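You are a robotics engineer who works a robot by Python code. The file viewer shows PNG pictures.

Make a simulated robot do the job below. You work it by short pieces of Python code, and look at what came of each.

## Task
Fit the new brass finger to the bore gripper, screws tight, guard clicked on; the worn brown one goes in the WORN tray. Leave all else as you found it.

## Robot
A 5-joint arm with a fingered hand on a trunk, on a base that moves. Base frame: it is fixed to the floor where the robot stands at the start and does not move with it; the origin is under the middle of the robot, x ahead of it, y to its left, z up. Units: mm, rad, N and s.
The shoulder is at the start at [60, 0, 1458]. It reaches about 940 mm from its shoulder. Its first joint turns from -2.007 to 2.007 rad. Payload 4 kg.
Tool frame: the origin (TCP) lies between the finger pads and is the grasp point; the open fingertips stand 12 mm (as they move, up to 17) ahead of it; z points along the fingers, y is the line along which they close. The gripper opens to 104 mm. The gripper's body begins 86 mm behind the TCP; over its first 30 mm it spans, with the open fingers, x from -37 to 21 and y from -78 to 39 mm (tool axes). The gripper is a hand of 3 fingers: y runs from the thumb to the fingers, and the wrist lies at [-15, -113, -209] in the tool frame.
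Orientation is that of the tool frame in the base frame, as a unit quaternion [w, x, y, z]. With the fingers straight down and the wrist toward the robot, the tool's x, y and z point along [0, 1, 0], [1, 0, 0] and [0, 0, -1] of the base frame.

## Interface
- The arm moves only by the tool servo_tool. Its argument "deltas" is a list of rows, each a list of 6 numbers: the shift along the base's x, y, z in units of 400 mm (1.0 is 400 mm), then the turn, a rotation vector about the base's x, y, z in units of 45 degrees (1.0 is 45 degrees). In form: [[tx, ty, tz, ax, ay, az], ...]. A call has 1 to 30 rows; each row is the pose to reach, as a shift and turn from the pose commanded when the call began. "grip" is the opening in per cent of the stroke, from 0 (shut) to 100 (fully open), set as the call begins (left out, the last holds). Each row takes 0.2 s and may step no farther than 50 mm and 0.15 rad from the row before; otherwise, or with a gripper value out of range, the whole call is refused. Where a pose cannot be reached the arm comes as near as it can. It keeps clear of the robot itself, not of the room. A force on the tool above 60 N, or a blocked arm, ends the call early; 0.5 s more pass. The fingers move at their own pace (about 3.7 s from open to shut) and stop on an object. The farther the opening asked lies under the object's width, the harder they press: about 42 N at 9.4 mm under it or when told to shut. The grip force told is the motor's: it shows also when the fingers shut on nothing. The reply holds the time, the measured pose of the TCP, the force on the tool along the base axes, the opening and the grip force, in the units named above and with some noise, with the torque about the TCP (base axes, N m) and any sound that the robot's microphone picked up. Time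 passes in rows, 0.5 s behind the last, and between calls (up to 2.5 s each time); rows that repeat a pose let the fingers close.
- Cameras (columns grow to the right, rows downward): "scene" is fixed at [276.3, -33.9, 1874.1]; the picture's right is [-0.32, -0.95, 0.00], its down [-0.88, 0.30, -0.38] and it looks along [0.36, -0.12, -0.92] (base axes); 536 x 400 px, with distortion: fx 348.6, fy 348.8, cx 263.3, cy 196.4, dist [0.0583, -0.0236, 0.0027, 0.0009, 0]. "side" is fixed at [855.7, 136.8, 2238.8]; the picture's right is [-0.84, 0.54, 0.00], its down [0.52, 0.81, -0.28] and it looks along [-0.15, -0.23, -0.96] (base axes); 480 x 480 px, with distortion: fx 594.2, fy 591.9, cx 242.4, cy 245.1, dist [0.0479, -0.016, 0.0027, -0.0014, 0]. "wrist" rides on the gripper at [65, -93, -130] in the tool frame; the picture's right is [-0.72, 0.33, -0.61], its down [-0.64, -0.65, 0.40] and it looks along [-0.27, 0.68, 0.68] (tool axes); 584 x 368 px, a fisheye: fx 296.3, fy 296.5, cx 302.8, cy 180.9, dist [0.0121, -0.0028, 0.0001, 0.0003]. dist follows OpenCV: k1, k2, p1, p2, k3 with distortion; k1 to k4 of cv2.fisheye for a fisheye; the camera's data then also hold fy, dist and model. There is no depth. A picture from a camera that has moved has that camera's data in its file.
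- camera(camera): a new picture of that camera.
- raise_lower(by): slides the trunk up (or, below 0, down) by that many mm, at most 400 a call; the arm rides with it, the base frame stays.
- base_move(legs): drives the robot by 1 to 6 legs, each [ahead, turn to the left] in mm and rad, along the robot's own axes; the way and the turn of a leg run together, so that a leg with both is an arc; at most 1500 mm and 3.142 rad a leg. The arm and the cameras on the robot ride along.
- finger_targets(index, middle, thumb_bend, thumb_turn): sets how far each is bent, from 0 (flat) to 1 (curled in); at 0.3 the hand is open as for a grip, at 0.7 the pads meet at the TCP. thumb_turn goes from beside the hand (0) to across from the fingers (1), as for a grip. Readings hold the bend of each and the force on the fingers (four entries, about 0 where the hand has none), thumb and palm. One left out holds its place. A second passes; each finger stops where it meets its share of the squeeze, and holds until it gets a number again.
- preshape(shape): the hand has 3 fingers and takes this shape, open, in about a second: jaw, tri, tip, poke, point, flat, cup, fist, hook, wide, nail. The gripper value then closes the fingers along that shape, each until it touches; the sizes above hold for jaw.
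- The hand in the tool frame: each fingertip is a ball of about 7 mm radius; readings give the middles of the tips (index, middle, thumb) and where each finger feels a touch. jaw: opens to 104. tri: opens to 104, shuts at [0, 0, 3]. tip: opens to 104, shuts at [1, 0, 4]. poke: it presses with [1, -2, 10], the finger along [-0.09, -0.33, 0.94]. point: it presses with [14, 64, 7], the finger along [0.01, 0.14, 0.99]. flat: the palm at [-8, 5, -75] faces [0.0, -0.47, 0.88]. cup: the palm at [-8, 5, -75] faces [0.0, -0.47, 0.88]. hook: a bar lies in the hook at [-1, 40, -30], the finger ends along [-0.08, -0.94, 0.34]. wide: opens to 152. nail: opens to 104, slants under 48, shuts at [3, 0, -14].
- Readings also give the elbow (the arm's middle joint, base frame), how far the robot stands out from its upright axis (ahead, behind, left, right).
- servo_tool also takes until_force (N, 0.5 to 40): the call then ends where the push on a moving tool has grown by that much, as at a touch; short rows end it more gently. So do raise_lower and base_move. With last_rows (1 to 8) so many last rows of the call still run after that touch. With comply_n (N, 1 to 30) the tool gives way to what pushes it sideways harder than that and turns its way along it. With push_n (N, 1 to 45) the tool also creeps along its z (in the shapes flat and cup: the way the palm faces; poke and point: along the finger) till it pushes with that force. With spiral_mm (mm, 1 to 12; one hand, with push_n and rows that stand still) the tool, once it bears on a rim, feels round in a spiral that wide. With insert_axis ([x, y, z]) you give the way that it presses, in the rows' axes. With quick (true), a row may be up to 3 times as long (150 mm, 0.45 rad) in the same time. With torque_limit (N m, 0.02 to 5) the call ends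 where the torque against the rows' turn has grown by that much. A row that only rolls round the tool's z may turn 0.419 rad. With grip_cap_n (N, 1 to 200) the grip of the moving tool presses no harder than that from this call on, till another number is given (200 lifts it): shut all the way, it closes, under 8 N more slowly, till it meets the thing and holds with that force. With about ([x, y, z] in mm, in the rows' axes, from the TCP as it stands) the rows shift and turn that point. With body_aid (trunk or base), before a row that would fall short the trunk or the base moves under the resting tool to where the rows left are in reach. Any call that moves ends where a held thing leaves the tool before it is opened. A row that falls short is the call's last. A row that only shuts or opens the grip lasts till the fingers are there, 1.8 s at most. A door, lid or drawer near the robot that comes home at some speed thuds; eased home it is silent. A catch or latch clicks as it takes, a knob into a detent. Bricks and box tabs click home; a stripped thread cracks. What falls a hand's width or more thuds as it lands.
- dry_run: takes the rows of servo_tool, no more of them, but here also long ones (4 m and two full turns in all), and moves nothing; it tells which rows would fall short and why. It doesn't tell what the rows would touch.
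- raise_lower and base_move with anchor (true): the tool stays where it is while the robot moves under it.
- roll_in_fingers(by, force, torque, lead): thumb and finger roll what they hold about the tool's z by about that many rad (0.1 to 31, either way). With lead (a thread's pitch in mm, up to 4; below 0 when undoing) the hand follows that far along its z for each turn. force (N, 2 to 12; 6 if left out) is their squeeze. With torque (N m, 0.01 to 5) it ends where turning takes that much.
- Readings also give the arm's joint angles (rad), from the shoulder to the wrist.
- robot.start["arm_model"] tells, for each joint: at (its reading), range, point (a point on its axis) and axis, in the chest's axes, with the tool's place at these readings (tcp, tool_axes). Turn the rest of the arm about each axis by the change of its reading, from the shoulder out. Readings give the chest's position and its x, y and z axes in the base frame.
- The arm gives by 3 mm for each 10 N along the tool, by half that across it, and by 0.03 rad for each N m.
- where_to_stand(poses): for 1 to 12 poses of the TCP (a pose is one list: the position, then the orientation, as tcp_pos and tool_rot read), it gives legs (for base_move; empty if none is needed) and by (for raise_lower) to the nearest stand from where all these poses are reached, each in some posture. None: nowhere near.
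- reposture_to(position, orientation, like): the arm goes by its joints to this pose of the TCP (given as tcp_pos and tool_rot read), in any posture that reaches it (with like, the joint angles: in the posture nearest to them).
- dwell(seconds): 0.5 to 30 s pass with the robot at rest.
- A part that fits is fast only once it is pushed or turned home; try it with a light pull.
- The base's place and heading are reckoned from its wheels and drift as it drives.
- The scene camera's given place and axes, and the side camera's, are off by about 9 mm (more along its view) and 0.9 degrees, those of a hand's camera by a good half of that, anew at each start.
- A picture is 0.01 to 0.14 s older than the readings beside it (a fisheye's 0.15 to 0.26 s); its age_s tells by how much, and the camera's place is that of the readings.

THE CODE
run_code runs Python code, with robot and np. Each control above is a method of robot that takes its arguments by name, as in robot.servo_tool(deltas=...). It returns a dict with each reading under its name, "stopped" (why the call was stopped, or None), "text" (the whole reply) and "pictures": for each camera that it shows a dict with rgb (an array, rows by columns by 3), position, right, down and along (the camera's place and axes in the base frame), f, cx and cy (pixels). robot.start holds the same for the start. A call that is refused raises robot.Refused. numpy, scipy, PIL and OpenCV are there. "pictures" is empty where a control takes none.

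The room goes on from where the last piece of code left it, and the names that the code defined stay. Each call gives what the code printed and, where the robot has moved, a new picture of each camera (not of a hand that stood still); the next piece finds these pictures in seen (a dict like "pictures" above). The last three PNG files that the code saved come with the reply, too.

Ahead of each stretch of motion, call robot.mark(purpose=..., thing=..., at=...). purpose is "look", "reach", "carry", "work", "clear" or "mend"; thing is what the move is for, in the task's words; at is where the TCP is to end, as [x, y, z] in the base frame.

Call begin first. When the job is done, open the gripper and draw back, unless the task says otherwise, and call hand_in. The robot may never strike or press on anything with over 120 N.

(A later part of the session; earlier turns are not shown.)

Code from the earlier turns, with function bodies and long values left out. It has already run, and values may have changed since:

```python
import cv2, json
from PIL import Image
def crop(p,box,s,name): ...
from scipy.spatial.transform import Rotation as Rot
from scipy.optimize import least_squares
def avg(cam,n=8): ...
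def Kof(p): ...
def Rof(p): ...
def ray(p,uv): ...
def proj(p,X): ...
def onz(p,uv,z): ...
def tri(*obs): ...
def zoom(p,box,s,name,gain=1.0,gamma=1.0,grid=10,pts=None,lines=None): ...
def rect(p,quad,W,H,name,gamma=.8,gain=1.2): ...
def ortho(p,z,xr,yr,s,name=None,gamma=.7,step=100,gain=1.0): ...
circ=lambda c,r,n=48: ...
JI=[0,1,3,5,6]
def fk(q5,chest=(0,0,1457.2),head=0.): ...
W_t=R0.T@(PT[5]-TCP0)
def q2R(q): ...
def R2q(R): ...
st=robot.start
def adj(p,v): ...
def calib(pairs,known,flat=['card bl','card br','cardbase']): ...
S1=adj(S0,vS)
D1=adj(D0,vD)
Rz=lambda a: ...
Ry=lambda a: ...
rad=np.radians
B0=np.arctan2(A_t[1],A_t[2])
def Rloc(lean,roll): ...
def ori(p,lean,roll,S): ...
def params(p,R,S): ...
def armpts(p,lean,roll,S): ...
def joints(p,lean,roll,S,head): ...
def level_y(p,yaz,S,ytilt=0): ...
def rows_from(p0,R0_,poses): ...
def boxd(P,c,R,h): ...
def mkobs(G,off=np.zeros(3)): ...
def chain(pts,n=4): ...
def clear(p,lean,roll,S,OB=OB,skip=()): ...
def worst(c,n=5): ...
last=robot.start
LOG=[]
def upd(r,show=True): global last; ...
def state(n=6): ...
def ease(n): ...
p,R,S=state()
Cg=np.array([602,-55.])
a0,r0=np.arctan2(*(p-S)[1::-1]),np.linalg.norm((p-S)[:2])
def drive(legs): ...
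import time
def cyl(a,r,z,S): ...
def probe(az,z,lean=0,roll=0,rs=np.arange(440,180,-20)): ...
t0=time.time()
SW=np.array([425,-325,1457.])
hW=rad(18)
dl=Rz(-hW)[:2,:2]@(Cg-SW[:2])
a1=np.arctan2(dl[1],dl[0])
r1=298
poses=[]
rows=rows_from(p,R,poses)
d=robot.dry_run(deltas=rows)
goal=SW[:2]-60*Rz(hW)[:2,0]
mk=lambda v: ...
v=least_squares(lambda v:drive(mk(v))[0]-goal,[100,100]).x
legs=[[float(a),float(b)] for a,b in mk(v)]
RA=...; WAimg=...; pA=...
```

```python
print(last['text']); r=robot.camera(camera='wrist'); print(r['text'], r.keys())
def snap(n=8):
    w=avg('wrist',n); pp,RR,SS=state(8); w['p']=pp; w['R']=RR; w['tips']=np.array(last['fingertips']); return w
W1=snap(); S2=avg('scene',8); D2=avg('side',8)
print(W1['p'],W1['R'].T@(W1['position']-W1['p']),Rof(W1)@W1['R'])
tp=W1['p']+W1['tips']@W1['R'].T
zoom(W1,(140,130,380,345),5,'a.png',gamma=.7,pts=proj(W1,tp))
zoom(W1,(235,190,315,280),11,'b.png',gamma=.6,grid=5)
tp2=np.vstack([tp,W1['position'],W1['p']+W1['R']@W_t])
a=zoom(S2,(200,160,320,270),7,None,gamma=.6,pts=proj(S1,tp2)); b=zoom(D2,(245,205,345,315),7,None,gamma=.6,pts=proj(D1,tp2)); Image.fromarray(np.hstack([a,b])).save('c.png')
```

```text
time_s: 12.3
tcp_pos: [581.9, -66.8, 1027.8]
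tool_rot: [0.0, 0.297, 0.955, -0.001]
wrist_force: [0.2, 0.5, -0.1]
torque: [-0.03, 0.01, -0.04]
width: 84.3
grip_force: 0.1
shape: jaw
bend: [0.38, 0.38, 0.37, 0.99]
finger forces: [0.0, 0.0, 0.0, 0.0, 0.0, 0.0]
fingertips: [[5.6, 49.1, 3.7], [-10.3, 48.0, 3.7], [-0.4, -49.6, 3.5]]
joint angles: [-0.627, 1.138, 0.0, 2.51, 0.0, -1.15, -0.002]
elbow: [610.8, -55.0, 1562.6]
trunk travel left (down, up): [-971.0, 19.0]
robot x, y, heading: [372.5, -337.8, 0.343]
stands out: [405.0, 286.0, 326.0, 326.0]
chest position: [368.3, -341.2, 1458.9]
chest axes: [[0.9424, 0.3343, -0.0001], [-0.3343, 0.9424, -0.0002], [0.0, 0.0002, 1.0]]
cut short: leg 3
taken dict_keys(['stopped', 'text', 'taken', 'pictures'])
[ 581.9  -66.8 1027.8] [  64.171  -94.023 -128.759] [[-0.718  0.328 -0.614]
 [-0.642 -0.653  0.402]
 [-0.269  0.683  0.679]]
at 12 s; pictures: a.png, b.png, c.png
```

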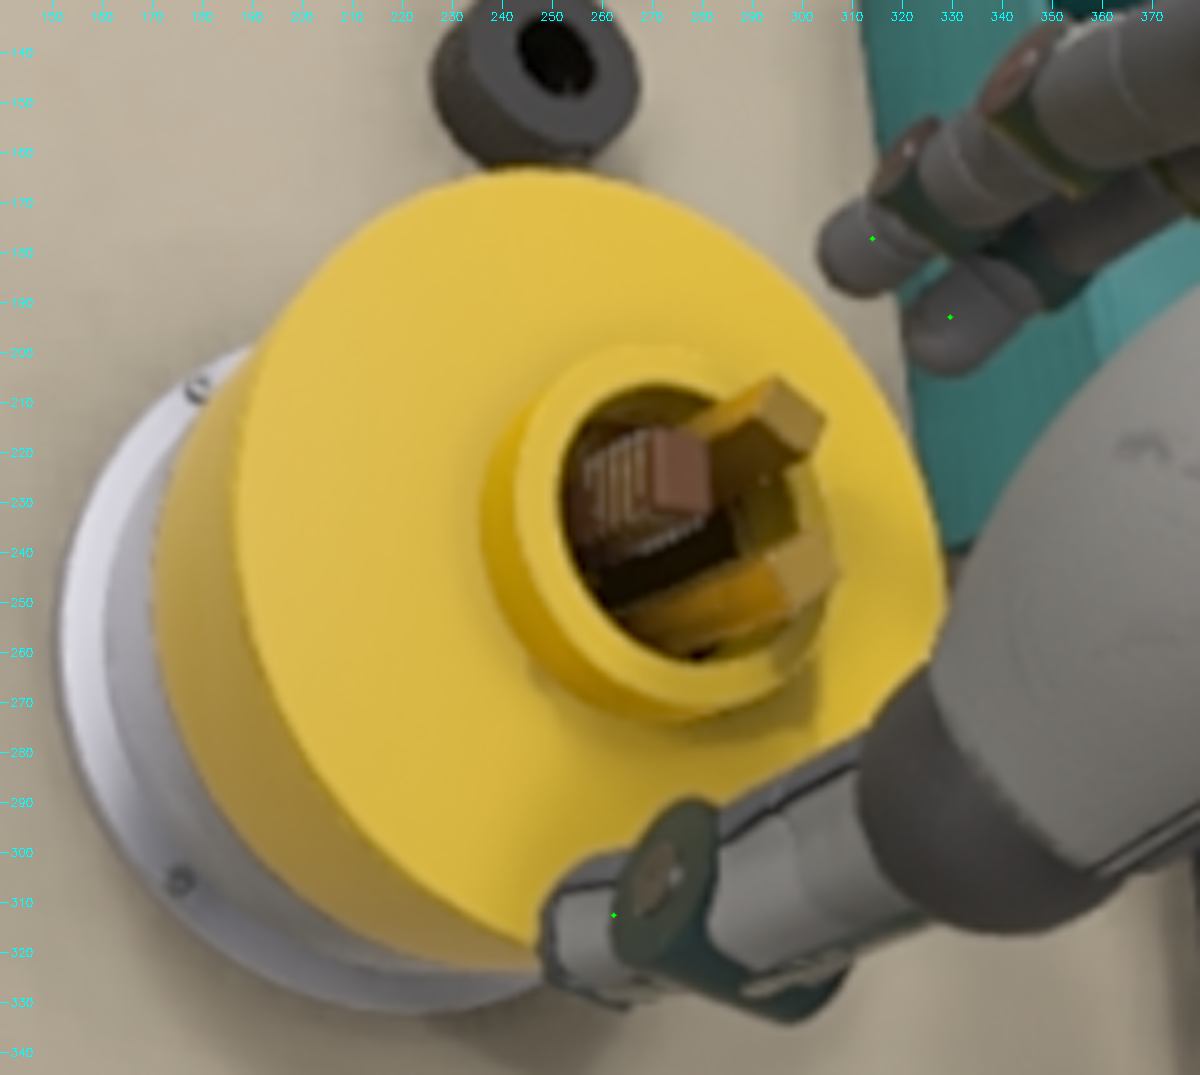

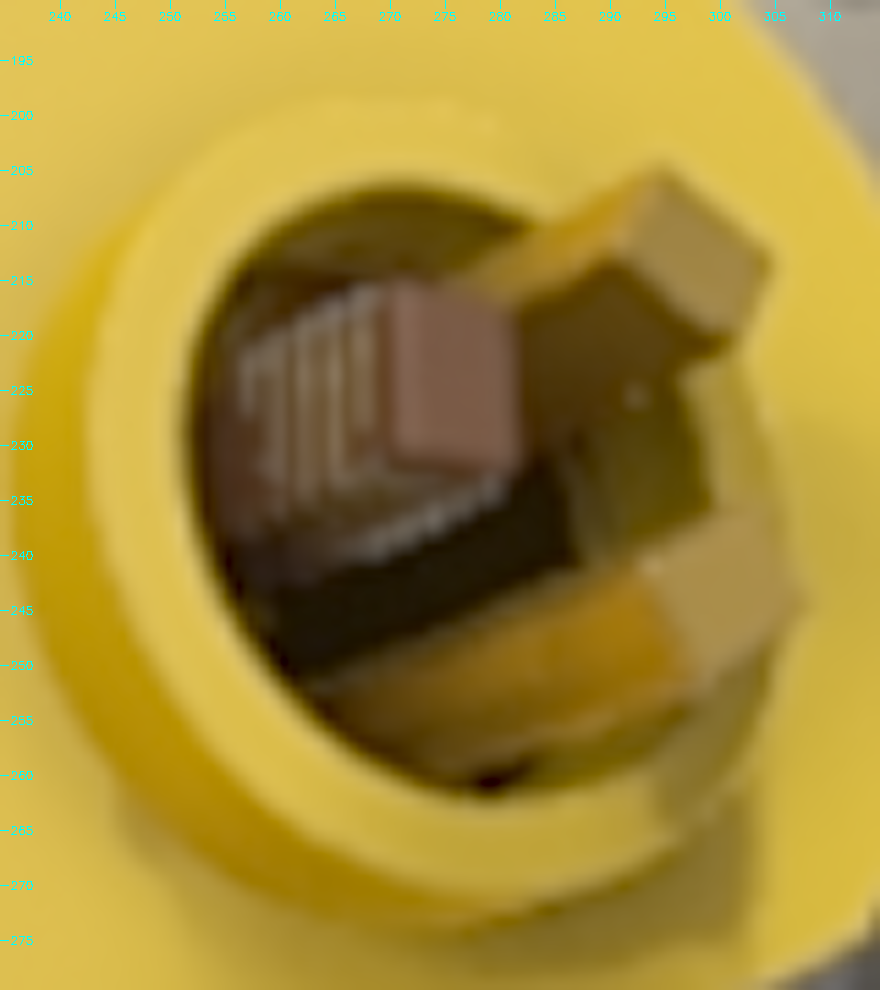

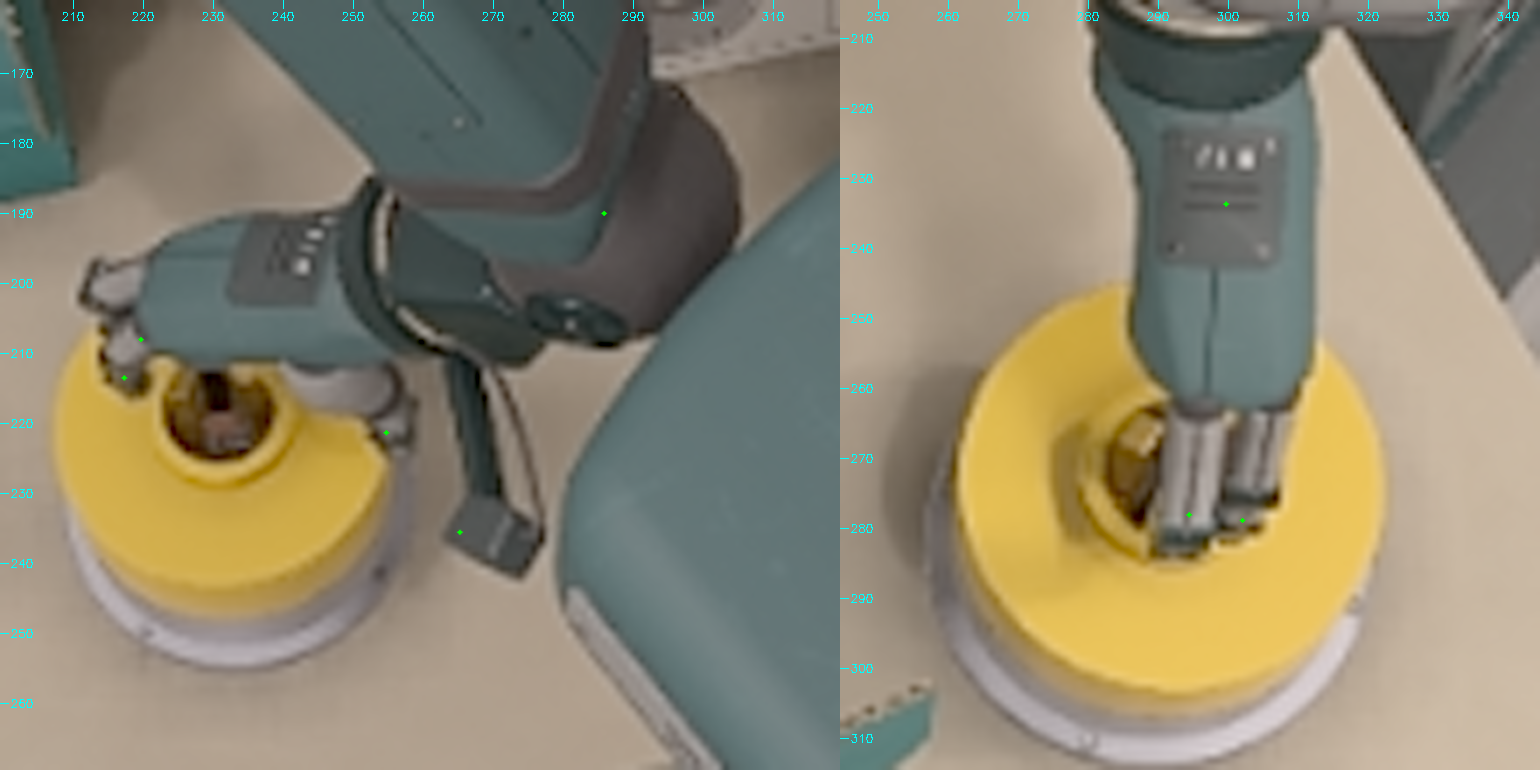

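```python
from scipy.ndimage import map_coordinates
ps=[robot.camera(camera='wrist')['pictures']['wrist'] for i in range(4)]
print([q['position'] for q in ps],[q['along'] for q in ps]); 
w=robot.start['pictures']['wrist']; Rs=q2R(st['tool_rot']); print(Rs.T@(w['position']-st['tcp_pos']),Rof(w)@Rs)
print(RA.T@(WAimg['position']-pA),Rof(WAimg)@RA)
def edges(pic,uv,nrm,half=3.,minc=6):
    s=np.arange(-half,half+.01,.25); out=[];ok=[]
    im=pic.get('flt',pic['rgb']).astype(float)
    for u,n in zip(uv,nrm):
        t=np.array([-n[1],n[0]]); prof=0
        for k in(-.7,0,.7):
            P_=u+k*t+s[:,None]*n; prof=prof+np.array([map_coordinates(im[...,c],[P_[:,1],P_[:,0]],order=1) for c in range(3)])/3
        g=np.linalg.norm(prof[:,4:]-prof[:,:-4],axis=0); i=g.argmax(); sc=s[2:-2]
        m=(np.abs(sc-sc[i])<=1.0); wgt=np.maximum(g-.6*g[i],0)*m
        out.append(u+n*(wgt@sc)/max(wgt.sum(),1e-9)); ok.append(g[i]>minc and 0<i<len(g)-1)
    return np.array(out)[np.array(ok)]
def circ_edges(pic,c,r,a0_,a1_,n=40,half=3):
    t=rad(np.linspace(a0_,a1_,n)); f=lambda t:np.c_[c[0]+r*np.cos(t),c[1]+r*np.sin(t),np.full(n,c[2])]
    u=proj(pic,f(t)); d=proj(pic,f(t+.01))-u; d/=np.linalg.norm(d,axis=1)[:,None]
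    return edges(pic,u,np.c_[-d[:,1],d[:,0]],half)
def fitc(pic,uv,z):
    X=onz(pic,uv,z)[:,:2]; o=least_squares(lambda v:np.linalg.norm(X-v[:2],axis=1)-v[2],[*X.mean(0),30],loss='soft_l1',f_scale=.4); return o.x,np.std(o.fun)
def refine(pic,uv,z,a0_=0,a1_=360,half=2.5):
    v,_=fitc(pic,uv,z)
    for i in range(2):
        e=circ_edges(pic,[v[0],v[1],z],v[2],a0_,a1_,half=half); v,s_=fitc(pic,e,z)
    return v,s_,e
E={}
for n,pic,uv,z,aa in [('W top',W1,[(187,225),(200,185),(245,163),(300,192),(328,245),(205,290),(240,316)],949,(-10,230)),('W hole',W1,[(251.3,228),(258,212),(271,206.3),(299,235),(280,262),(262,252)],963,(60,280)),
   ('D top',D1,[(261.5,272),(291,244),(322.3,274),(293,303)],949,(130,350)),('D hole',D1,[(282.5,271),(292,261.8),(302.3,272),(292,281.5)],963,(0,360)),
   ('S top',S1,[(207.3,221),(232,197),(255.7,219),(231,243)],949,(-90,90)),('S hole',S1,[(222.7,217.5),(231,210.3),(239,218),(231,225.5)],963,(0,360))]:
    v,s_,e=refine(pic,uv,z,*aa); E[n]=e; print(n,v,round(s_,2),len(e))
```

```text
[array([ 475.8, -107.6, 1156.7]), array([ 475.8, -107.6, 1156.7]), array([ 475.8, -107.6, 1156.7]), array([ 475.8, -107.6, 1156.7])] [array([ 0.608,  0.409, -0.68 ]), array([ 0.608,  0.409, -0.68 ]), array([ 0.608,  0.409, -0.68 ]), array([ 0.608,  0.409, -0.68 ])]
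[  65.189  -90.    -127.312] [[-0.719  0.326 -0.614]
 [-0.64  -0.655  0.402]
 [-0.271  0.682  0.679]]
[  62.656  -93.376 -129.111] [[-0.719  0.328 -0.613]
 [-0.641 -0.653  0.404]
 [-0.268  0.683  0.679]]
W top [611.307 -46.077  70.952] 0.3 39
W hole [611.963 -45.586  24.077] 0.11 39
D top [601.788 -55.578  67.334] 0.24 40
D hole [601.565 -56.26   22.812] 0.23 40
S top [602.454 -54.477  67.261] 0.24 40
S hole [603.896 -54.318  22.731] 0.52 38
at 12 s; pictures: none, as the robot has not moved
```

```python
def state(n=0):
    r=last
    return np.array(r['tcp_pos']),q2R(r['tool_rot']),np.array(r['chest position'])+60*np.array(r['chest axes'][0])
def plan(wps,v=35.,w=.11,nmin=2):
    p,R,S=state(); l0,r0_,_=params(p,R,S); Rs_=ori(p,l0,r0_,S)[0]
    K=np.array([[*p,l0,r0_]]+[[*a,b,c] for a,b,c in wps],float)
    F=np.vstack([np.linspace(K[i],K[i+1],30,endpoint=False) for i in range(len(K)-1)]+[K[-1:]])
    Rs=Rot.from_matrix([ori(f[:3],f[3],f[4],S)[0] for f in F])
    c=np.r_[0,np.cumsum(np.maximum(np.linalg.norm(np.diff(F[:,:3],axis=0),axis=1)/v,(Rs[1:]*Rs[:-1].inv()).magnitude()/w)+1e-9)]
    n=max(nmin,int(np.ceil(c[-1]))); T=ease(n)*c[-1]
    Q=np.array([np.interp(T,c,F[:,k]) for k in range(5)]).T
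    return p,Rs_,[(f[:3],ori(f[:3],f[3],f[4],S)[0]) for f in Q],Q
def go(wps,v=35.,w=.11,nmin=2,hold=0,dry=False,**kw):
    p,R,poses,Q=plan(wps,v,w,nmin); poses=poses+poses[-1:]*hold
    k=int(np.ceil(len(poses)/29)); d=robot.dry_run(deltas=rows_from(p,R,poses[k-1::k]+poses[-1:]))['text'].split('\n')[0]
    if dry or 'every row' not in d: print('DRY',len(poses),d); return None
    while poses:
        r=upd(robot.servo_tool(deltas=rows_from(p,R,poses[:30]),**kw),show=len(poses)<=30)
        if r['stopped']: print('STOP',r['stopped']); break
        p,R=poses[:30][-1]; poses=poses[30:]
    return r
robot.mark(purpose='reach',thing='guard',at=[603,-48,971])
go([((603,-48.5,997),0,0)],v=15,hold=2)
W2=snap(); print(W2['R'].T@(W2['position']-W2['p']),last['tool_rot'],last['chest position'])
for z in (955,960,965):
    g=fitc(W1,E['W top'],z)[0]; e=circ_edges(W2,[g[0],g[1],z],g[2],70,230,half=5); print(z,g,fitc(W2,e,z))
tp=W2['p']+W2['tips']@W2['R'].T
zoom(W2,(120,130,360,345),5,'a.png',gamma=.7,pts=proj(W2,tp),lines=[proj(W2,circ((604.3,-49.3,959.7),67.3))])
```

```text
time_s: 13.3 | tcp_pos: [603.4, -48.4, 996.5] | wrist_force: [-0.6, -0.2, 0.3] | torque: [-0.02, 0.01, -0.01] | width: 84.3 | grip_force: 0.2 | shape: jaw | bend: [0.38, 0.38, 0.37, 0.99] | finger forces: [0.1, 0.1, 0.1, 0.1, 0.1, 0.0] | fingertips: [[5.6, 49.1, 3.7], [-10.3, 48.0, 3.7], [-0.4, -49.6, 3.5]] | joint angles: [-0.604, 1.21, 0.0, 2.379, 0.0, -1.089, -0.007]
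   >> None ['mean force: [-0.02, 0.65, 0.09]', "joints allow a turn about the tool's z of: [0.0, 0.0]"]
[  63.437  -95.342 -130.437] [0.001, 0.305, 0.952, -0.001] [368.2, -341.4, 1458.9]
955 [607.392 -47.855  68.902] (array([609.672, -50.877,  69.413]), np.float64(0.3353543047545104))
960 [604.13  -49.336  67.194] (array([606.279, -51.942,  67.339]), np.float64(0.33515183674723065))
965 [600.868 -50.817  65.486] (array([602.426, -52.748,  65.048]), np.float64(1.3118406081264675))
at 13 s; pictures: scene, wrist, side, a.png
```

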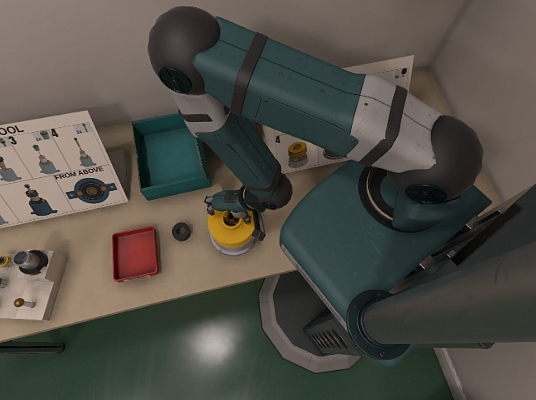

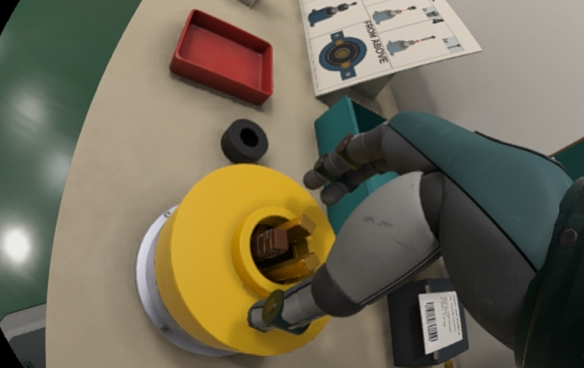

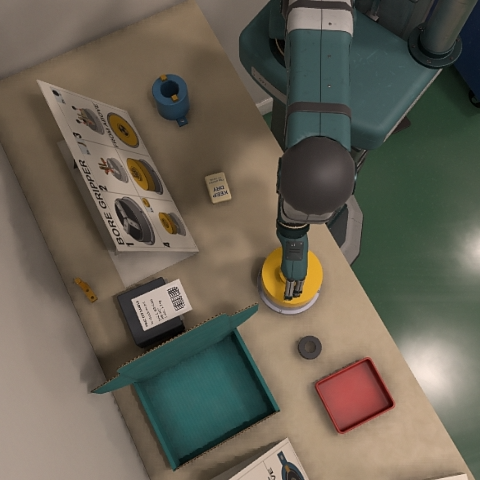

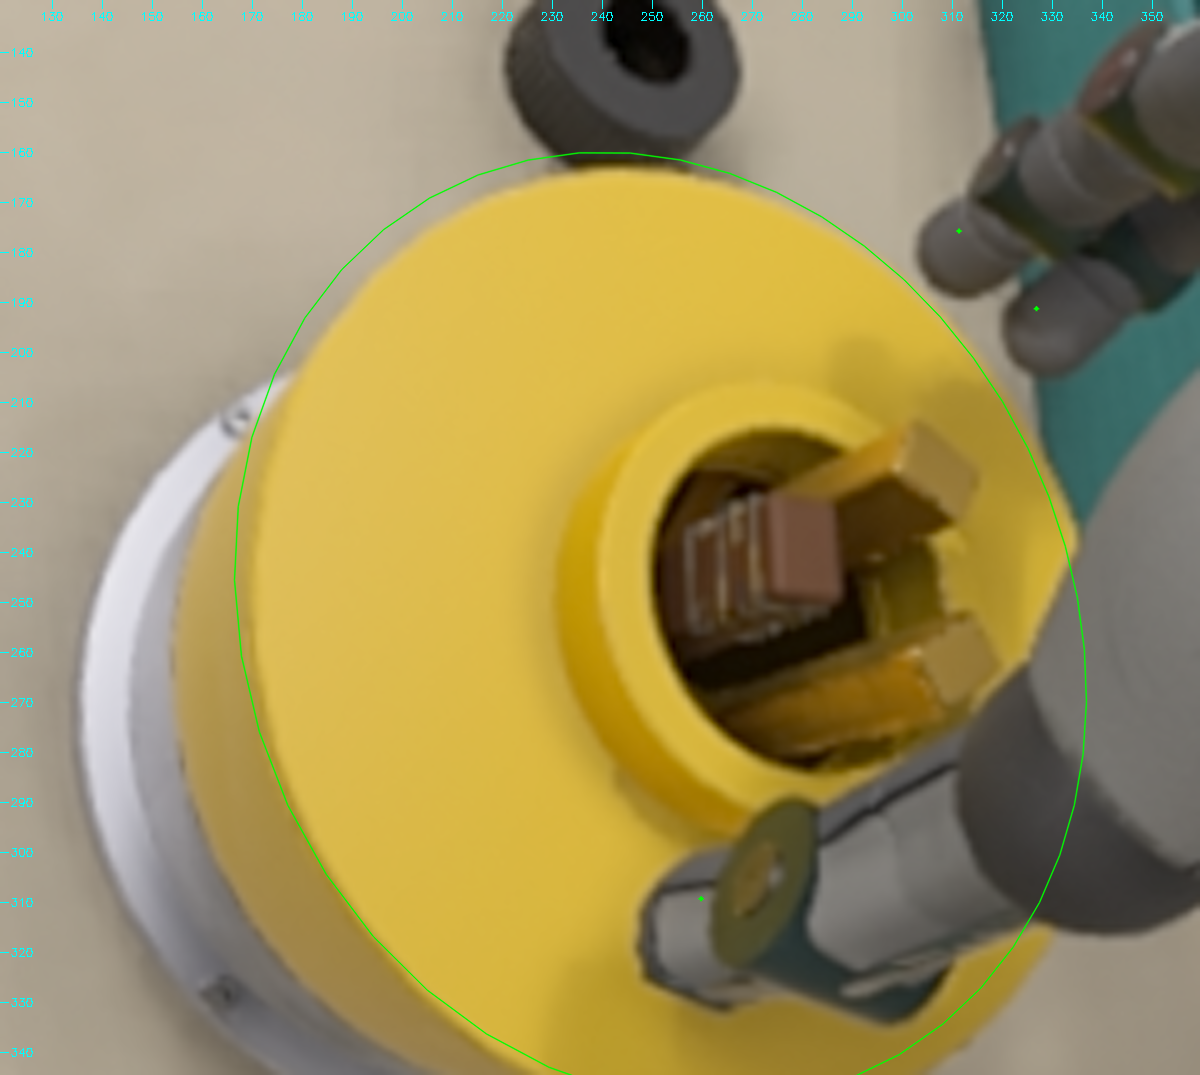

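```python
RC0=Rot.from_matrix([Rof(W1)@W1['R'],Rof(W2)@W2['R'],Rof(WAimg)@RA,Rof(w)@Rs]).mean().as_matrix(); PC0=np.array([65,-93,-130.])
vW=np.zeros(6)
def wc(W,v=None,dp=None):
    v=vW if v is None else v
    p_,R_=W['p'],W['R']
    if dp is not None: p_=p_+dp[3:]; R_=Rot.from_rotvec(dp[:3]).as_matrix()@R_
    q=dict(W); M=R_@Rot.from_rotvec(v[:3]).as_matrix()@RC0.T
    q['right'],q['down'],q['along']=M.T; q['position']=p_+R_@(PC0+v[3:]); return q
def tc(W,v=None):
    q=dict(W); q['p']=np.zeros(3); q['R']=np.eye(3); return wc(q,v)
def ball(pic,c,r,a0_,a1_):
    c=np.array(c,float)
    for i in range(3):
        t=rad(np.linspace(a0_,a1_,24)); n=np.c_[np.cos(t),np.sin(t)]; e=edges(pic,c+r*n,n,2.)
        o=least_squares(lambda v:np.linalg.norm(e-v[:2],axis=1)-v[2],[*c,r],loss='soft_l1',f_scale=.3); c,r=o.x[:2],o.x[2]
    return o.x
W0=dict(robot.start['pictures']['wrist']); W0.update(p=np.array(st['tcp_pos']),R=Rs,tips=np.array(st['fingertips']))
print(ball(WAimg,(312.3,179.3),9.5,60,230),ball(WAimg,(329.3,195.5),9.2,60,220),ball(WAimg,(262,315.5),14.5,100,250),proj(tc(W1),W1['tips']))
print(ball(W0,(317,171),9.,60,230),ball(W0,(333,186),9,50,200),proj(tc(W0),W0['tips']))
g=fitc(wc(W2),[(170,250),(190,190),(245,163),(305,190),(335,240),(200,322),(260,355)],960)[0]
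E['W2 top']=circ_edges(wc(W2),[g[0],g[1],960],g[2],0,260,half=3)
g=fitc(wc(W2),E['W2 top'],960)[0]; E['W2 top']=circ_edges(wc(W2),[g[0],g[1],960],g[2],0,260,half=2)
E['W2 hole']=refine(wc(W2),[(250,245),(258,223),(273,215),(286,219),(260,273),(283,284)],973,70,260)[2]
for z in (955,960,965): print(z,fitc(wc(W1),E['W top'],z),fitc(wc(W2),E['W2 top'],z))
for z in (968,972,976): print(z,fitc(wc(W1),E['W hole'],z),fitc(wc(W2),E['W2 hole'],z))
def matches(A,B,mask=None):
    f=lambda P_:cv2.resize(cv2.cvtColor(P_['rgb'],cv2.COLOR_RGB2GRAY),None,fx=2,fy=2,interpolation=cv2.INTER_CUBIC)
    s=cv2.SIFT_create(contrastThreshold=.02); ka,da=s.detectAndCompute(f(A),None); kb,db=s.detectAndCompute(f(B),None)
    m=[a for a,b in cv2.BFMatcher().knnMatch(da,db,k=2) if a.distance<.65*b.distance]
    ua=np.array([ka[a.queryIdx].pt for a in m])/2-.375; ub=np.array([kb[a.trainIdx].pt for a in m])/2-.375
    k=np.linalg.norm(ua-ub,axis=1)>1.5; return ua[k],ub[k]
ua,ub=matches(W1,W2)
for a,b in list(zip(ua,ub))[::4]: X,e=tri((wc(W1),a),(wc(W2),b)); print(a.round(),X.round(),e)
```

```text
[312.437 179.692   9.699] [329.542 195.36    9.858] [268.193 314.99   17.591] [[312.954 179.464]
 [328.515 195.042]
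 [261.369 314.982]]
[317.477 170.125   9.714] [333.154 185.743   9.103] [[317.014 170.082]
 [332.678 184.654]
 [253.95  331.598]]
955 (array([608.317, -46.352,  69.361]), np.float64(0.2957450692004692)) (array([609.838, -48.424,  69.71 ]), np.float64(0.29117392233764805))
960 (array([605.049, -47.828,  67.652]), np.float64(0.28845874658065146)) (array([606.528, -49.519,  67.678]), np.float64(0.282643049556061))
965 (array([601.781, -49.305,  65.943]), np.float64(0.2811724391322427)) (array([603.217, -50.615,  65.645]), np.float64(0.2741137078638776))
968 (array([609.422, -45.65 ,  23.619]), np.float64(0.10604552001976261)) (array([610.969, -47.929,  23.869]), np.float64(0.06217166239951221))
972 (array([606.606, -46.927,  23.122]), np.float64(0.1037932573021475)) (array([608.074, -48.889,  23.267]), np.float64(0.060602216428015256))
976 (array([603.79 , -48.204,  22.625]), np.float64(0.10154201648462394)) (array([605.18 , -49.85 ,  22.664]), np.float64(0.05903277196592053))
[ 23. 332.] [ 215. -180.   92.] [2.5, 2.5]
[153. 114.] [521. 142. 837.] [0.7, 0.7]
[182. 201.] [561.  14. 866.] [1.4, 1.4]
[192.  81.] [584. 258. 801.] [0.6, 0.6]
[216. 121.] [702. 316. 642.] [1.9, 1.9]
[246. 147.] [ -535. -1346.  2881.] [1.1, 1.1]
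[266. 164.] [ 495.  -87. 1129.] [0.4, 0.4]
[303. 185.] [ 495.  -94. 1135.] [0.8, 0.8]
[310.  34.] [813. 439. 883.] [2.7, 2.7]
[316. 130.] [726. 119. 921.] [1.9, 1.9]
[317.  17.] [ 520.  -43. 1124.] [9.4, 9.4]
[325.  22.] [832. 460. 919.] [2.8, 2.8]
[329.  45.] [818. 364. 920.] [2.7, 2.7]
[331.  26.] [834. 431. 930.] [2.4, 2.4]
[333.  45.] [823. 359. 927.] [2.7, 2.7]
[336.  23.] [853. 456. 932.] [3.3, 3.3]
[339.  85.] [799. 234. 928.] [2.1, 2.1]
[340.  37.] [838. 385. 939.] [2.6, 2.6]
[342.  89.] [761. 181. 959.] [2.2, 2.2]
[343.  59.] [814. 296. 943.] [2.9, 2.9]
[347.  18.] [861. 454. 960.] [2.4, 2.4]
[351.  76.] [812. 245. 949.] [2.4, 2.4]
[358. 123.] [730.  89. 987.] [2.6, 2.6]
[361.  29.] [838. 358. 992.] [3.0, 3.0]
[365.  38.] [832. 322. 993.] [2.4, 2.4]
[368.  51.] [839. 296. 985.] [2.3, 2.3]
[370.  81.] [ 406. -177. 1194.] [3.5, 3.5]
[372.  38.] [856. 338. 996.] [2.6, 2.6]
[374.  80.] [ 411. -171. 1190.] [3.5, 3.5]
[375.  68.] [833. 244. 989.] [2.1, 2.1]
[378.  72.] [837. 237. 987.] [2.2, 2.2]
[379.  62.] [846. 262. 994.] [2.0, 2.0]
[382.  25.] [ 873.  369. 1022.] [2.7, 2.7]
[383. 340.] [ 324.  -72. 1263.] [11.6, 11.6]
[386.  49.] [ 577.    7. 1111.] [8.8, 8.8]
[391.  70.] [ 867.  247. 1001.] [2.2, 2.2]
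[399.  18.] [1085.  592. 1007.] [6.6, 6.6]
[405.  18.] [ 901.  370. 1066.] [2.6, 2.6]
[411.  20.] [ 901.  356. 1073.] [2.3, 2.3]
[413.  49.] [ 881.  271. 1051.] [2.4, 2.4]
[415.  31.] [ 436. -156. 1162.] [8.8, 8.8]
[416. 301.] [ 827. -127.  948.] [0.9, 0.9]
[417.  28.] [ 906.  333. 1075.] [2.4, 2.4]
[420. 313.] [ 830. -144.  949.] [0.7, 0.7]
[423.  47.] [ 889.  269. 1069.] [2.4, 2.4]
[427. 291.] [ 856. -118.  952.] [0.8, 0.8]
[429. 311.] [ 856. -147.  950.] [0.6, 0.6]
[431. 300.] [ 862. -132.  951.] [0.9, 0.9]
[432. 295.] [ 870. -125.  952.] [0.8, 0.8]
[434.  50.] [ 570.  -17. 1130.] [12.4, 12.4]
[434. 296.] [ 874. -128.  952.] [0.6, 0.6]
[437.  50.] [ 902.  254. 1087.] [2.1, 2.1]
[439. 309.] [ 894. -150.  946.] [0.5, 0.5]
[442. 319.] [ 888. -166.  951.] [0.9, 0.9]
[444.  66.] [1001.  291. 1067.] [2.0, 2.0]
[450.  58.] [ 902.  221. 1100.] [2.3, 2.3]
[465.  58.] [ 911.  211. 1123.] [2.4, 2.4]
[552. 238.] [3847.  -65.  953.] [0.9, 0.9]
at 13 s; pictures: none, as the robot has not moved
```

```python
go([((605.1,-48.8,972.5),0,0)],v=5,until_force=3,grip=70)
upd(robot.servo_tool(deltas=[[0]*6]*4,grip=0,grip_cap_n=35))
W3=snap()
zoom(W3,(120,130,380,368),4,'a.png',gamma=.7,pts=proj(tc(W3),W3['tips']),lines=[proj(wc(W3),circ((606.2,-49.6,960.5),67.5))])
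```

```text
time_s: 15.1 | tcp_pos: [605.5, -49.4, 977.4] | wrist_force: [-0.2, 0.1, 1.2] | torque: [0.04, -0.01, 0.04] | width: 73.8 | grip_force: 0.1 | shape: jaw | bend: [0.42, 0.42, 0.41, 0.99] | finger forces: [0.1, 0.7, 0.1, 0.1, 0.1, 0.1] | fingertips: [[5.7, 42.8, 3.6], [-11.4, 43.2, 3.8], [-0.1, -44.2, 3.2]] | joint angles: [-0.599, 1.278, 0.0, 2.325, 0.0, -1.112, 0.002]
   >> stopped in row 5: the force on the tool changed by as much as was asked; the commanded pose now lies on the row's line, as far along as the tool got ['touch: [-, [-8.7, 44.4, 12.8], -]', "joints allow a turn about the tool's z of: [0.0, 0.0]", "stopped in row 5: the force on the tool changed by as much as was asked; the commanded pose now lies on the row's line, as far along as the tool got"]
STOP stopped in row 5: the force on the tool changed by as much as was asked; the commanded pose now lies on the row's line, as far along as the tool got
time_s: 17.6 | tcp_pos: [604.4, -47.7, 976.7] | wrist_force: [4.5, 0.3, -0.2] | torque: [0.05, 0.01, 0.07] | width: 40.4 | grip_force: 34.7 | shape: jaw | bend: [0.55, 0.56, 0.53, 1.0] | finger forces: [24.1, 13.5, 0.0, 0.0, 33.1, 0.0] | fingertips: [[5.9, 27.3, 4.4], [-10.9, 26.3, 3.7], [-1.0, -37.4, 2.9]] | joint angles: [-0.6, 1.278, 0.0, 2.325, 0.0, -1.112, 0.003]
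   >> None ['mean force: [0.95, 0.3, 0.74]', 'touch: [[5.5, 24.5, 4.5], [-10.3, 21.5, 3.8], [0.0, -33.0, 3.5]]', "joints allow a turn about the tool's z of: [0.0, 0.0]"]
at 18 s; pictures: scene, wrist, side, a.png
```

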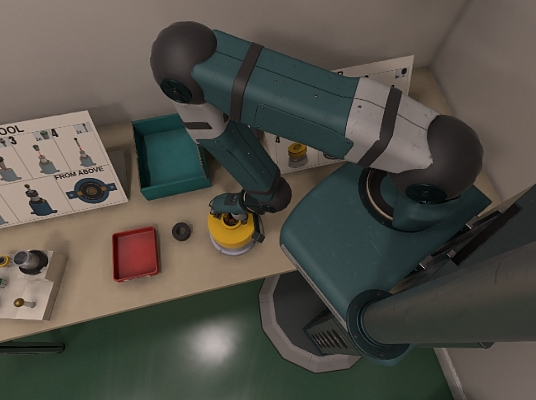

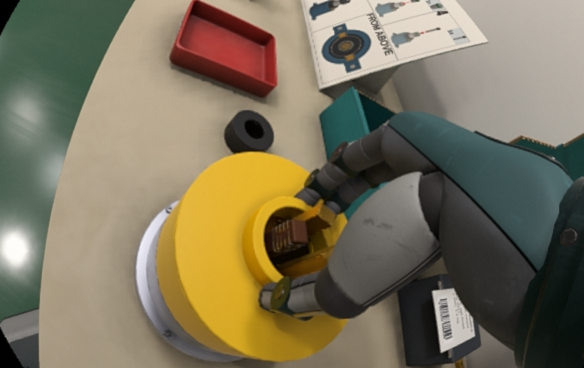

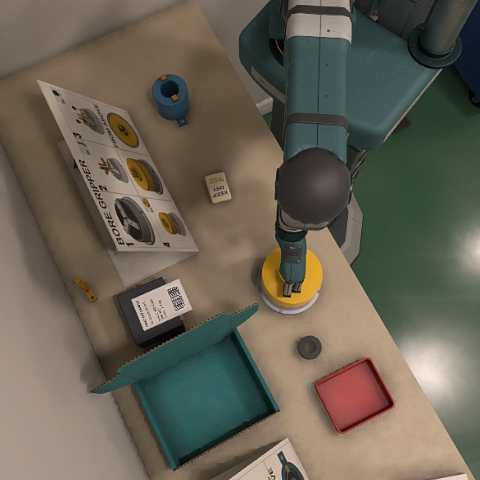

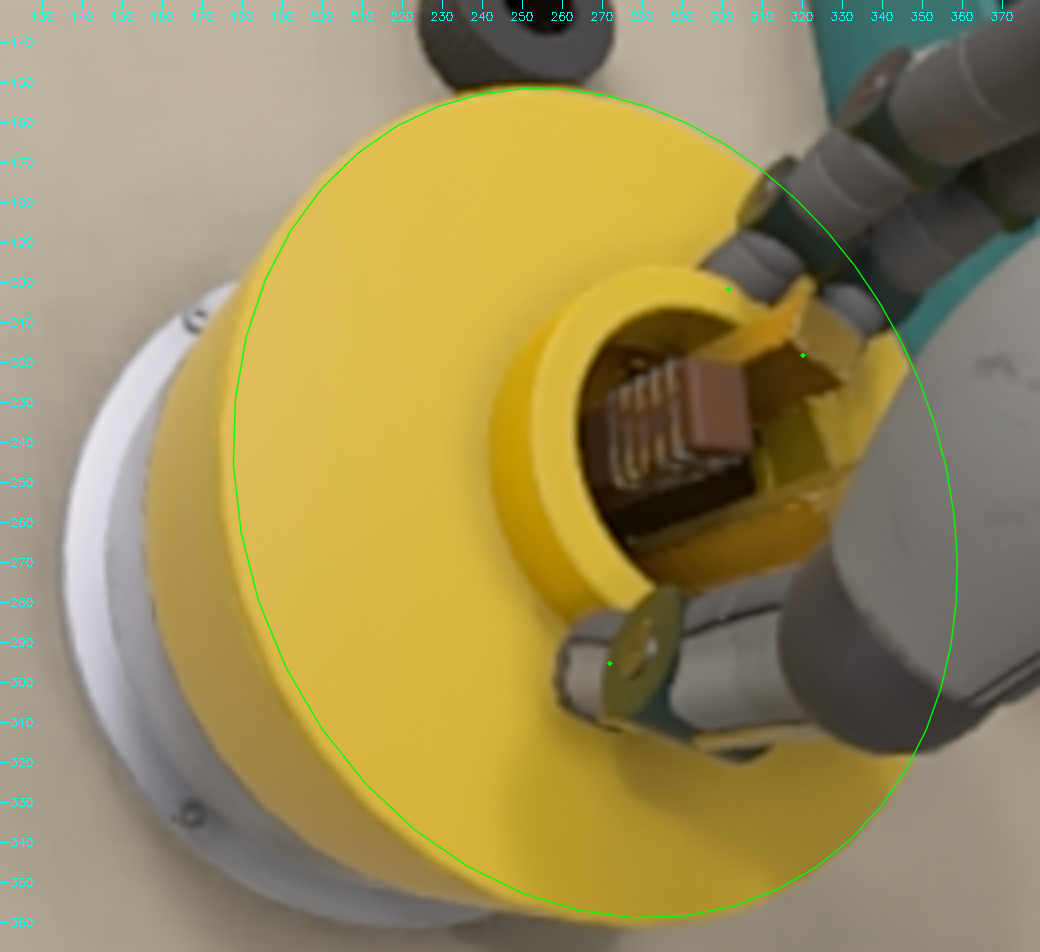

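```python
def fkp(r=None):
    r=r or last; ja=np.array(r['joint angles'])[JI]; ca=r['chest axes'][0]
    return fk(ja,r['chest position'],np.arctan2(ca[1],ca[0]))[:2]
for r in LOG: 
    a,b=fkp(r); print(a-r['tcp_pos'],Rot.from_matrix(b@q2R(r['tool_rot']).T).as_rotvec(),r['chest position'],r['chest axes'][0])
def rel(d,**kw):
    p,R,S=state(); l,ro,_=params(p,R,S); return go([(p+np.array(d),l,ro)],**kw)
pGuard=np.array([604.9,-48.6,977.]); 
robot.mark(purpose='work',thing='guard',at=[605,-49,995])
rel([0,0,18],v=2.5,until_force=35,hold=2)
W4=snap()
zoom(W4,(120,130,380,368),4,'a.png',gamma=.7)
```

```text
[-1.55  -1.401 -0.833] [-0.002  0.003  0.001] [-0.5, -0.8, 1457.2] [1.0, 0.0, 0.0]
[-0.789 -0.757  1.864] [-0.001 -0.     0.002] [368.3, -341.2, 1458.9] [0.9424, 0.3343, -0.0001]
[-1.168 -1.992  1.673] [-0.003  0.    -0.   ] [368.2, -341.4, 1458.9] [0.9425, 0.3343, 0.0]
[-0.916  0.16   0.814] [ 0.001 -0.001 -0.002] [368.1, -341.4, 1458.8] [0.9425, 0.3343, 0.0]
[ 0.518 -1.252  1.624] [ 0.001 -0.    -0.002] [368.7, -341.3, 1458.9] [0.9425, 0.3342, -0.0004]
time_s: 19.9 | tcp_pos: [602.8, -49.9, 995.8] | wrist_force: [-0.3, 0.5, -1.5] | torque: [0.02, -0.05, 0.0] | width: 38.1 | grip_force: 35.2 | shape: jaw | bend: [0.55, 0.58, 0.55, 0.99] | finger forces: [22.8, 10.6, 0.0, 0.1, 32.7, 0.0] | fingertips: [[5.9, 27.3, 4.4], [-11.2, 24.0, 4.9], [1.1, -36.5, 3.3]] | joint angles: [-0.6, 1.222, 0.0, 2.372, 0.0, -1.1, 0.003]
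   >> None ['mean force: [-0.21, -0.06, -1.32]', 'touch: [[4.9, 23.2, 4.1], [-10.2, 17.9, 3.9], [1.6, -32.7, 2.8]]', "joints allow a turn about the tool's z of: [0.0, 0.0]", 'heard: pop']
at 20 s; pictures: scene, wrist, side, a.png
```

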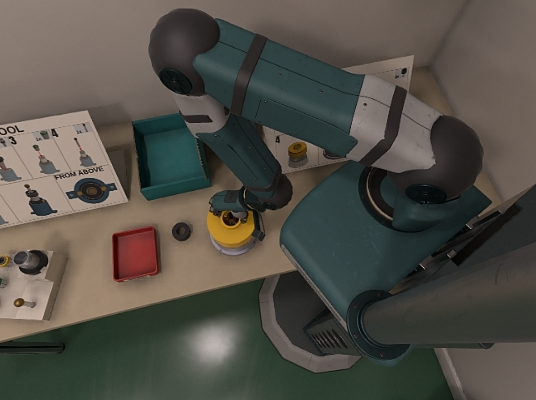

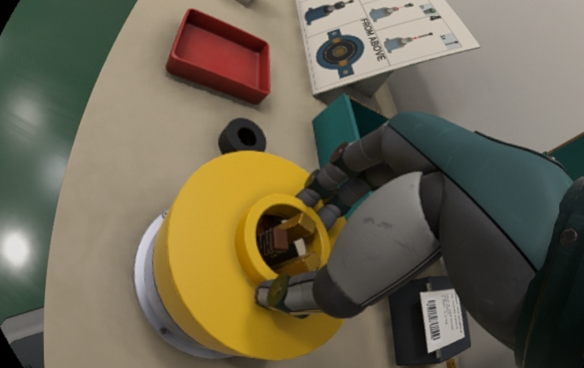

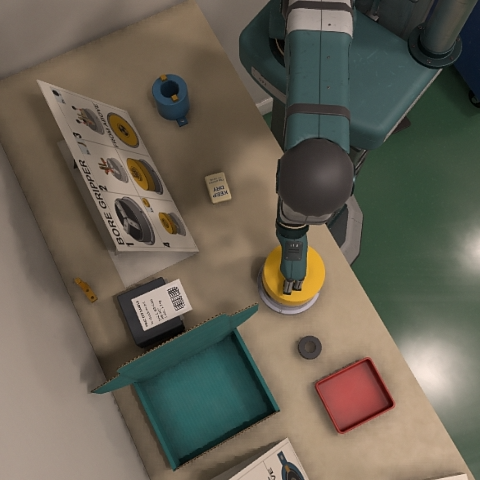

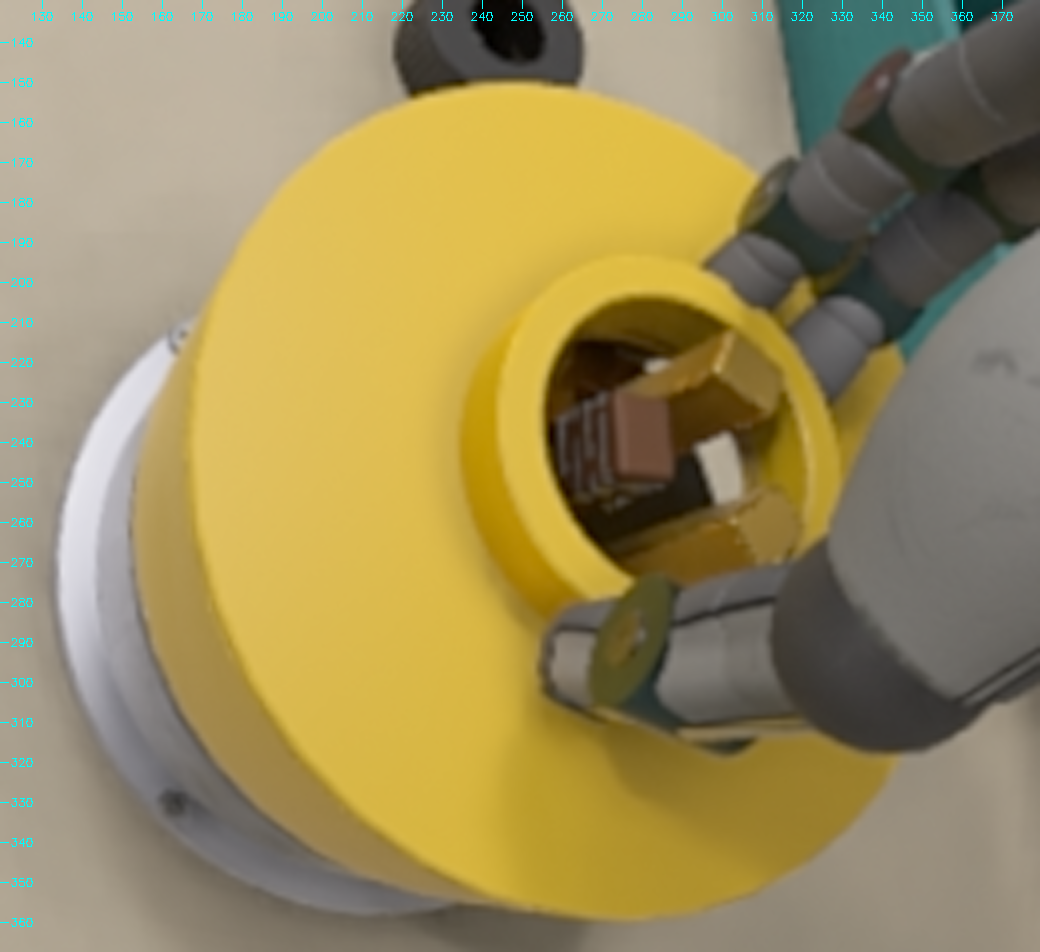

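```python
def circ3(c,R,r,t,dz=0): return np.array(c)+np.c_[r*np.cos(t),r*np.sin(t),np.full(len(t),dz)]@R.T
def fitmodel(pic,curves,v0,halves=(6,4,2.5,2),prior=None,minc=6):
    v=np.array(v0,float)
    for h in halves:
        C=curves(v); U=[];N=[];OK=[]
        for c in C:
            u=proj(pic,c); d=np.gradient(u,axis=0); d/=np.linalg.norm(d,axis=1)[:,None]; n=np.c_[-d[:,1],d[:,0]]
            for a,b in zip(u,n):
                e=edges(pic,[a],[b],h,minc); OK.append(len(e)>0); U.append(e[0] if len(e) else a); N.append(b)
        U,N,OK=map(np.array,(U,N,OK))
        def res(v):
            r=((proj(pic,np.vstack(curves(v)))-U)*N).sum(1)[OK]
            return r if prior is None else np.r_[r,prior(v)]
        o=least_squares(res,v,loss='cauchy',f_scale=.2*h,x_scale='jac'); v=o.x
    return v,float(np.median(np.abs(o.fun))),int(OK.sum())
T=lambda a,b,n=30:rad(np.linspace(a,b,n))
def guardc(v):
    R=Rot.from_rotvec([v[3],v[4],0]).as_matrix()
    return [circ3(v[:3],R,65.3,T(70,235)),circ3(v[:3],R,v[5],T(90,220),v[6]),circ3(v[:3],R,65.3,T(150,235),v[7])]
GP={}
for n,W,c in [(1,W1,(601,-49.5,966.5)),(2,W2,(602.5,-51,966)),(3,W3,(602,-50,965)),(4,W4,(597,-50,984))]:
    v,m,k=fitmodel(wc(W),guardc,[*c,0,0,22,14,-42]); GP[n]=v; print(n,v,m,k,'in tool',W['R'].T@(v[:3]-W['p']))
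zoom(W4,(120,130,380,368),4,'a.png',gamma=.7,lines=[proj(wc(W4),c) for c in guardc(v)])
for z in (985,990,995,1000): print(z,onz(wc(W2),[(280.5,239),(307.5,223.5),(312,262)],z)[:,:2].ravel()-np.tile(GP[2][:2],3))
```

```text
1 [600.679 -49.505 966.055   0.002   0.008  22.06   13.996 -48.553] 0.08164661671026917 87 in tool [-5.622 25.012 61.701]
2 [602.646 -50.63  965.286   0.003   0.01   22.223  13.961 -47.338] 0.11525836045233556 88 in tool [-0.604 -2.213 31.218]
3 [600.752 -51.272 965.561  -0.      0.009  22.164  13.93  -47.665] 0.11555552413005274 89 in tool [ 0.828 -5.078 11.121]
4 [596.202 -51.876 984.     -0.021  -0.036  22.252  13.876 -49.876] 0.1265495891327541 86 in tool [ 4.152 -5.529 11.784]
985 [-3.375  4.788 20.133 15.953 18.623 -9.971]
990 [ -7.015   3.369  15.663  14.139  14.205 -10.869]
995 [-10.655   1.95   11.192  12.326   9.788 -11.766]
1000 [-14.295   0.531   6.721  10.512   5.37  -12.663]
at 20 s; pictures: a.png
```

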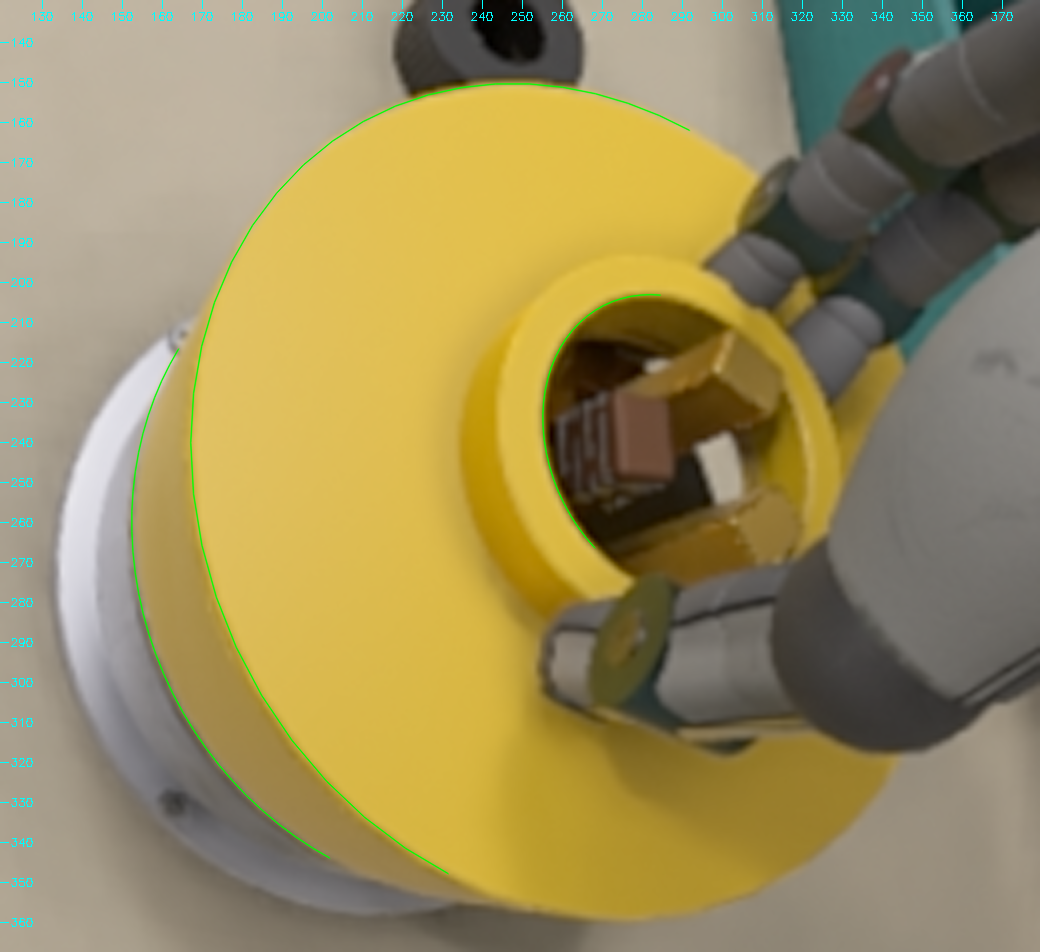

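```python
robot.mark(purpose='carry',thing='guard',at=[657,-214,916])
go([((606,-48.5,1008),0,0),((606,-48.5,1060),0,0),((613,-53,1069),0,0),((668,-118,1068),0,0),((682,-180,1040),0,0),((660,-212,985),0,0),((657,-214,935),0,0)],v=17,hold=1)
W5=snap()
v,m,k=fitmodel(wc(W5),lambda v:[c@np.eye(3) for c in guardc(v)],[*(W5['p']+W5['R']@[4.2,-5.5,11.8]),-.02,-.03,22.2,14,-48]); print(v,m,k,W5['R'].T@(v[:3]-W5['p']))
zoom(W5,(0,0,584,368),2.5,'a.png',gamma=.7,grid=50)
S3=avg('scene',8); D3=avg('side',8)
a=zoom(S3,(195,185,300,265),8,None,gamma=.6); b=zoom(D3,(245,240,330,320),8,None,gamma=.6); Image.fromarray(np.hstack([a,b])).save('c.png')
```

```text
time_s: 24.5 | tcp_pos: [659.4, -213.4, 933.1] | wrist_force: [1.1, 0.3, -0.6] | torque: [0.0, -0.01, 0.0] | width: 37.4 | grip_force: 34.9 | shape: jaw | bend: [0.55, 0.57, 0.55, 1.0] | finger forces: [23.1, 10.3, 0.0, 0.0, 32.8, 0.1] | fingertips: [[5.9, 27.3, 4.4], [-11.2, 24.0, 4.9], [-0.1, -36.8, 3.4]] | joint angles: [-0.03, 1.511, 0.0, 2.32, 0.0, -1.332, 0.0]
   >> None ['touch: [[5.0, 23.0, 4.4], [-9.6, 19.2, 3.7], [1.5, -32.4, 2.9]]', "joints allow a turn about the tool's z of: [0.0, 0.0]"]
[ 652.391 -211.811  921.259   -0.017    0.007   22.114   13.918  -46.756] 0.1111404739636537 84 [ 4.026 -5.916 11.86 ]
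at 25 s; pictures: scene, wrist, side, a.png, c.png
```

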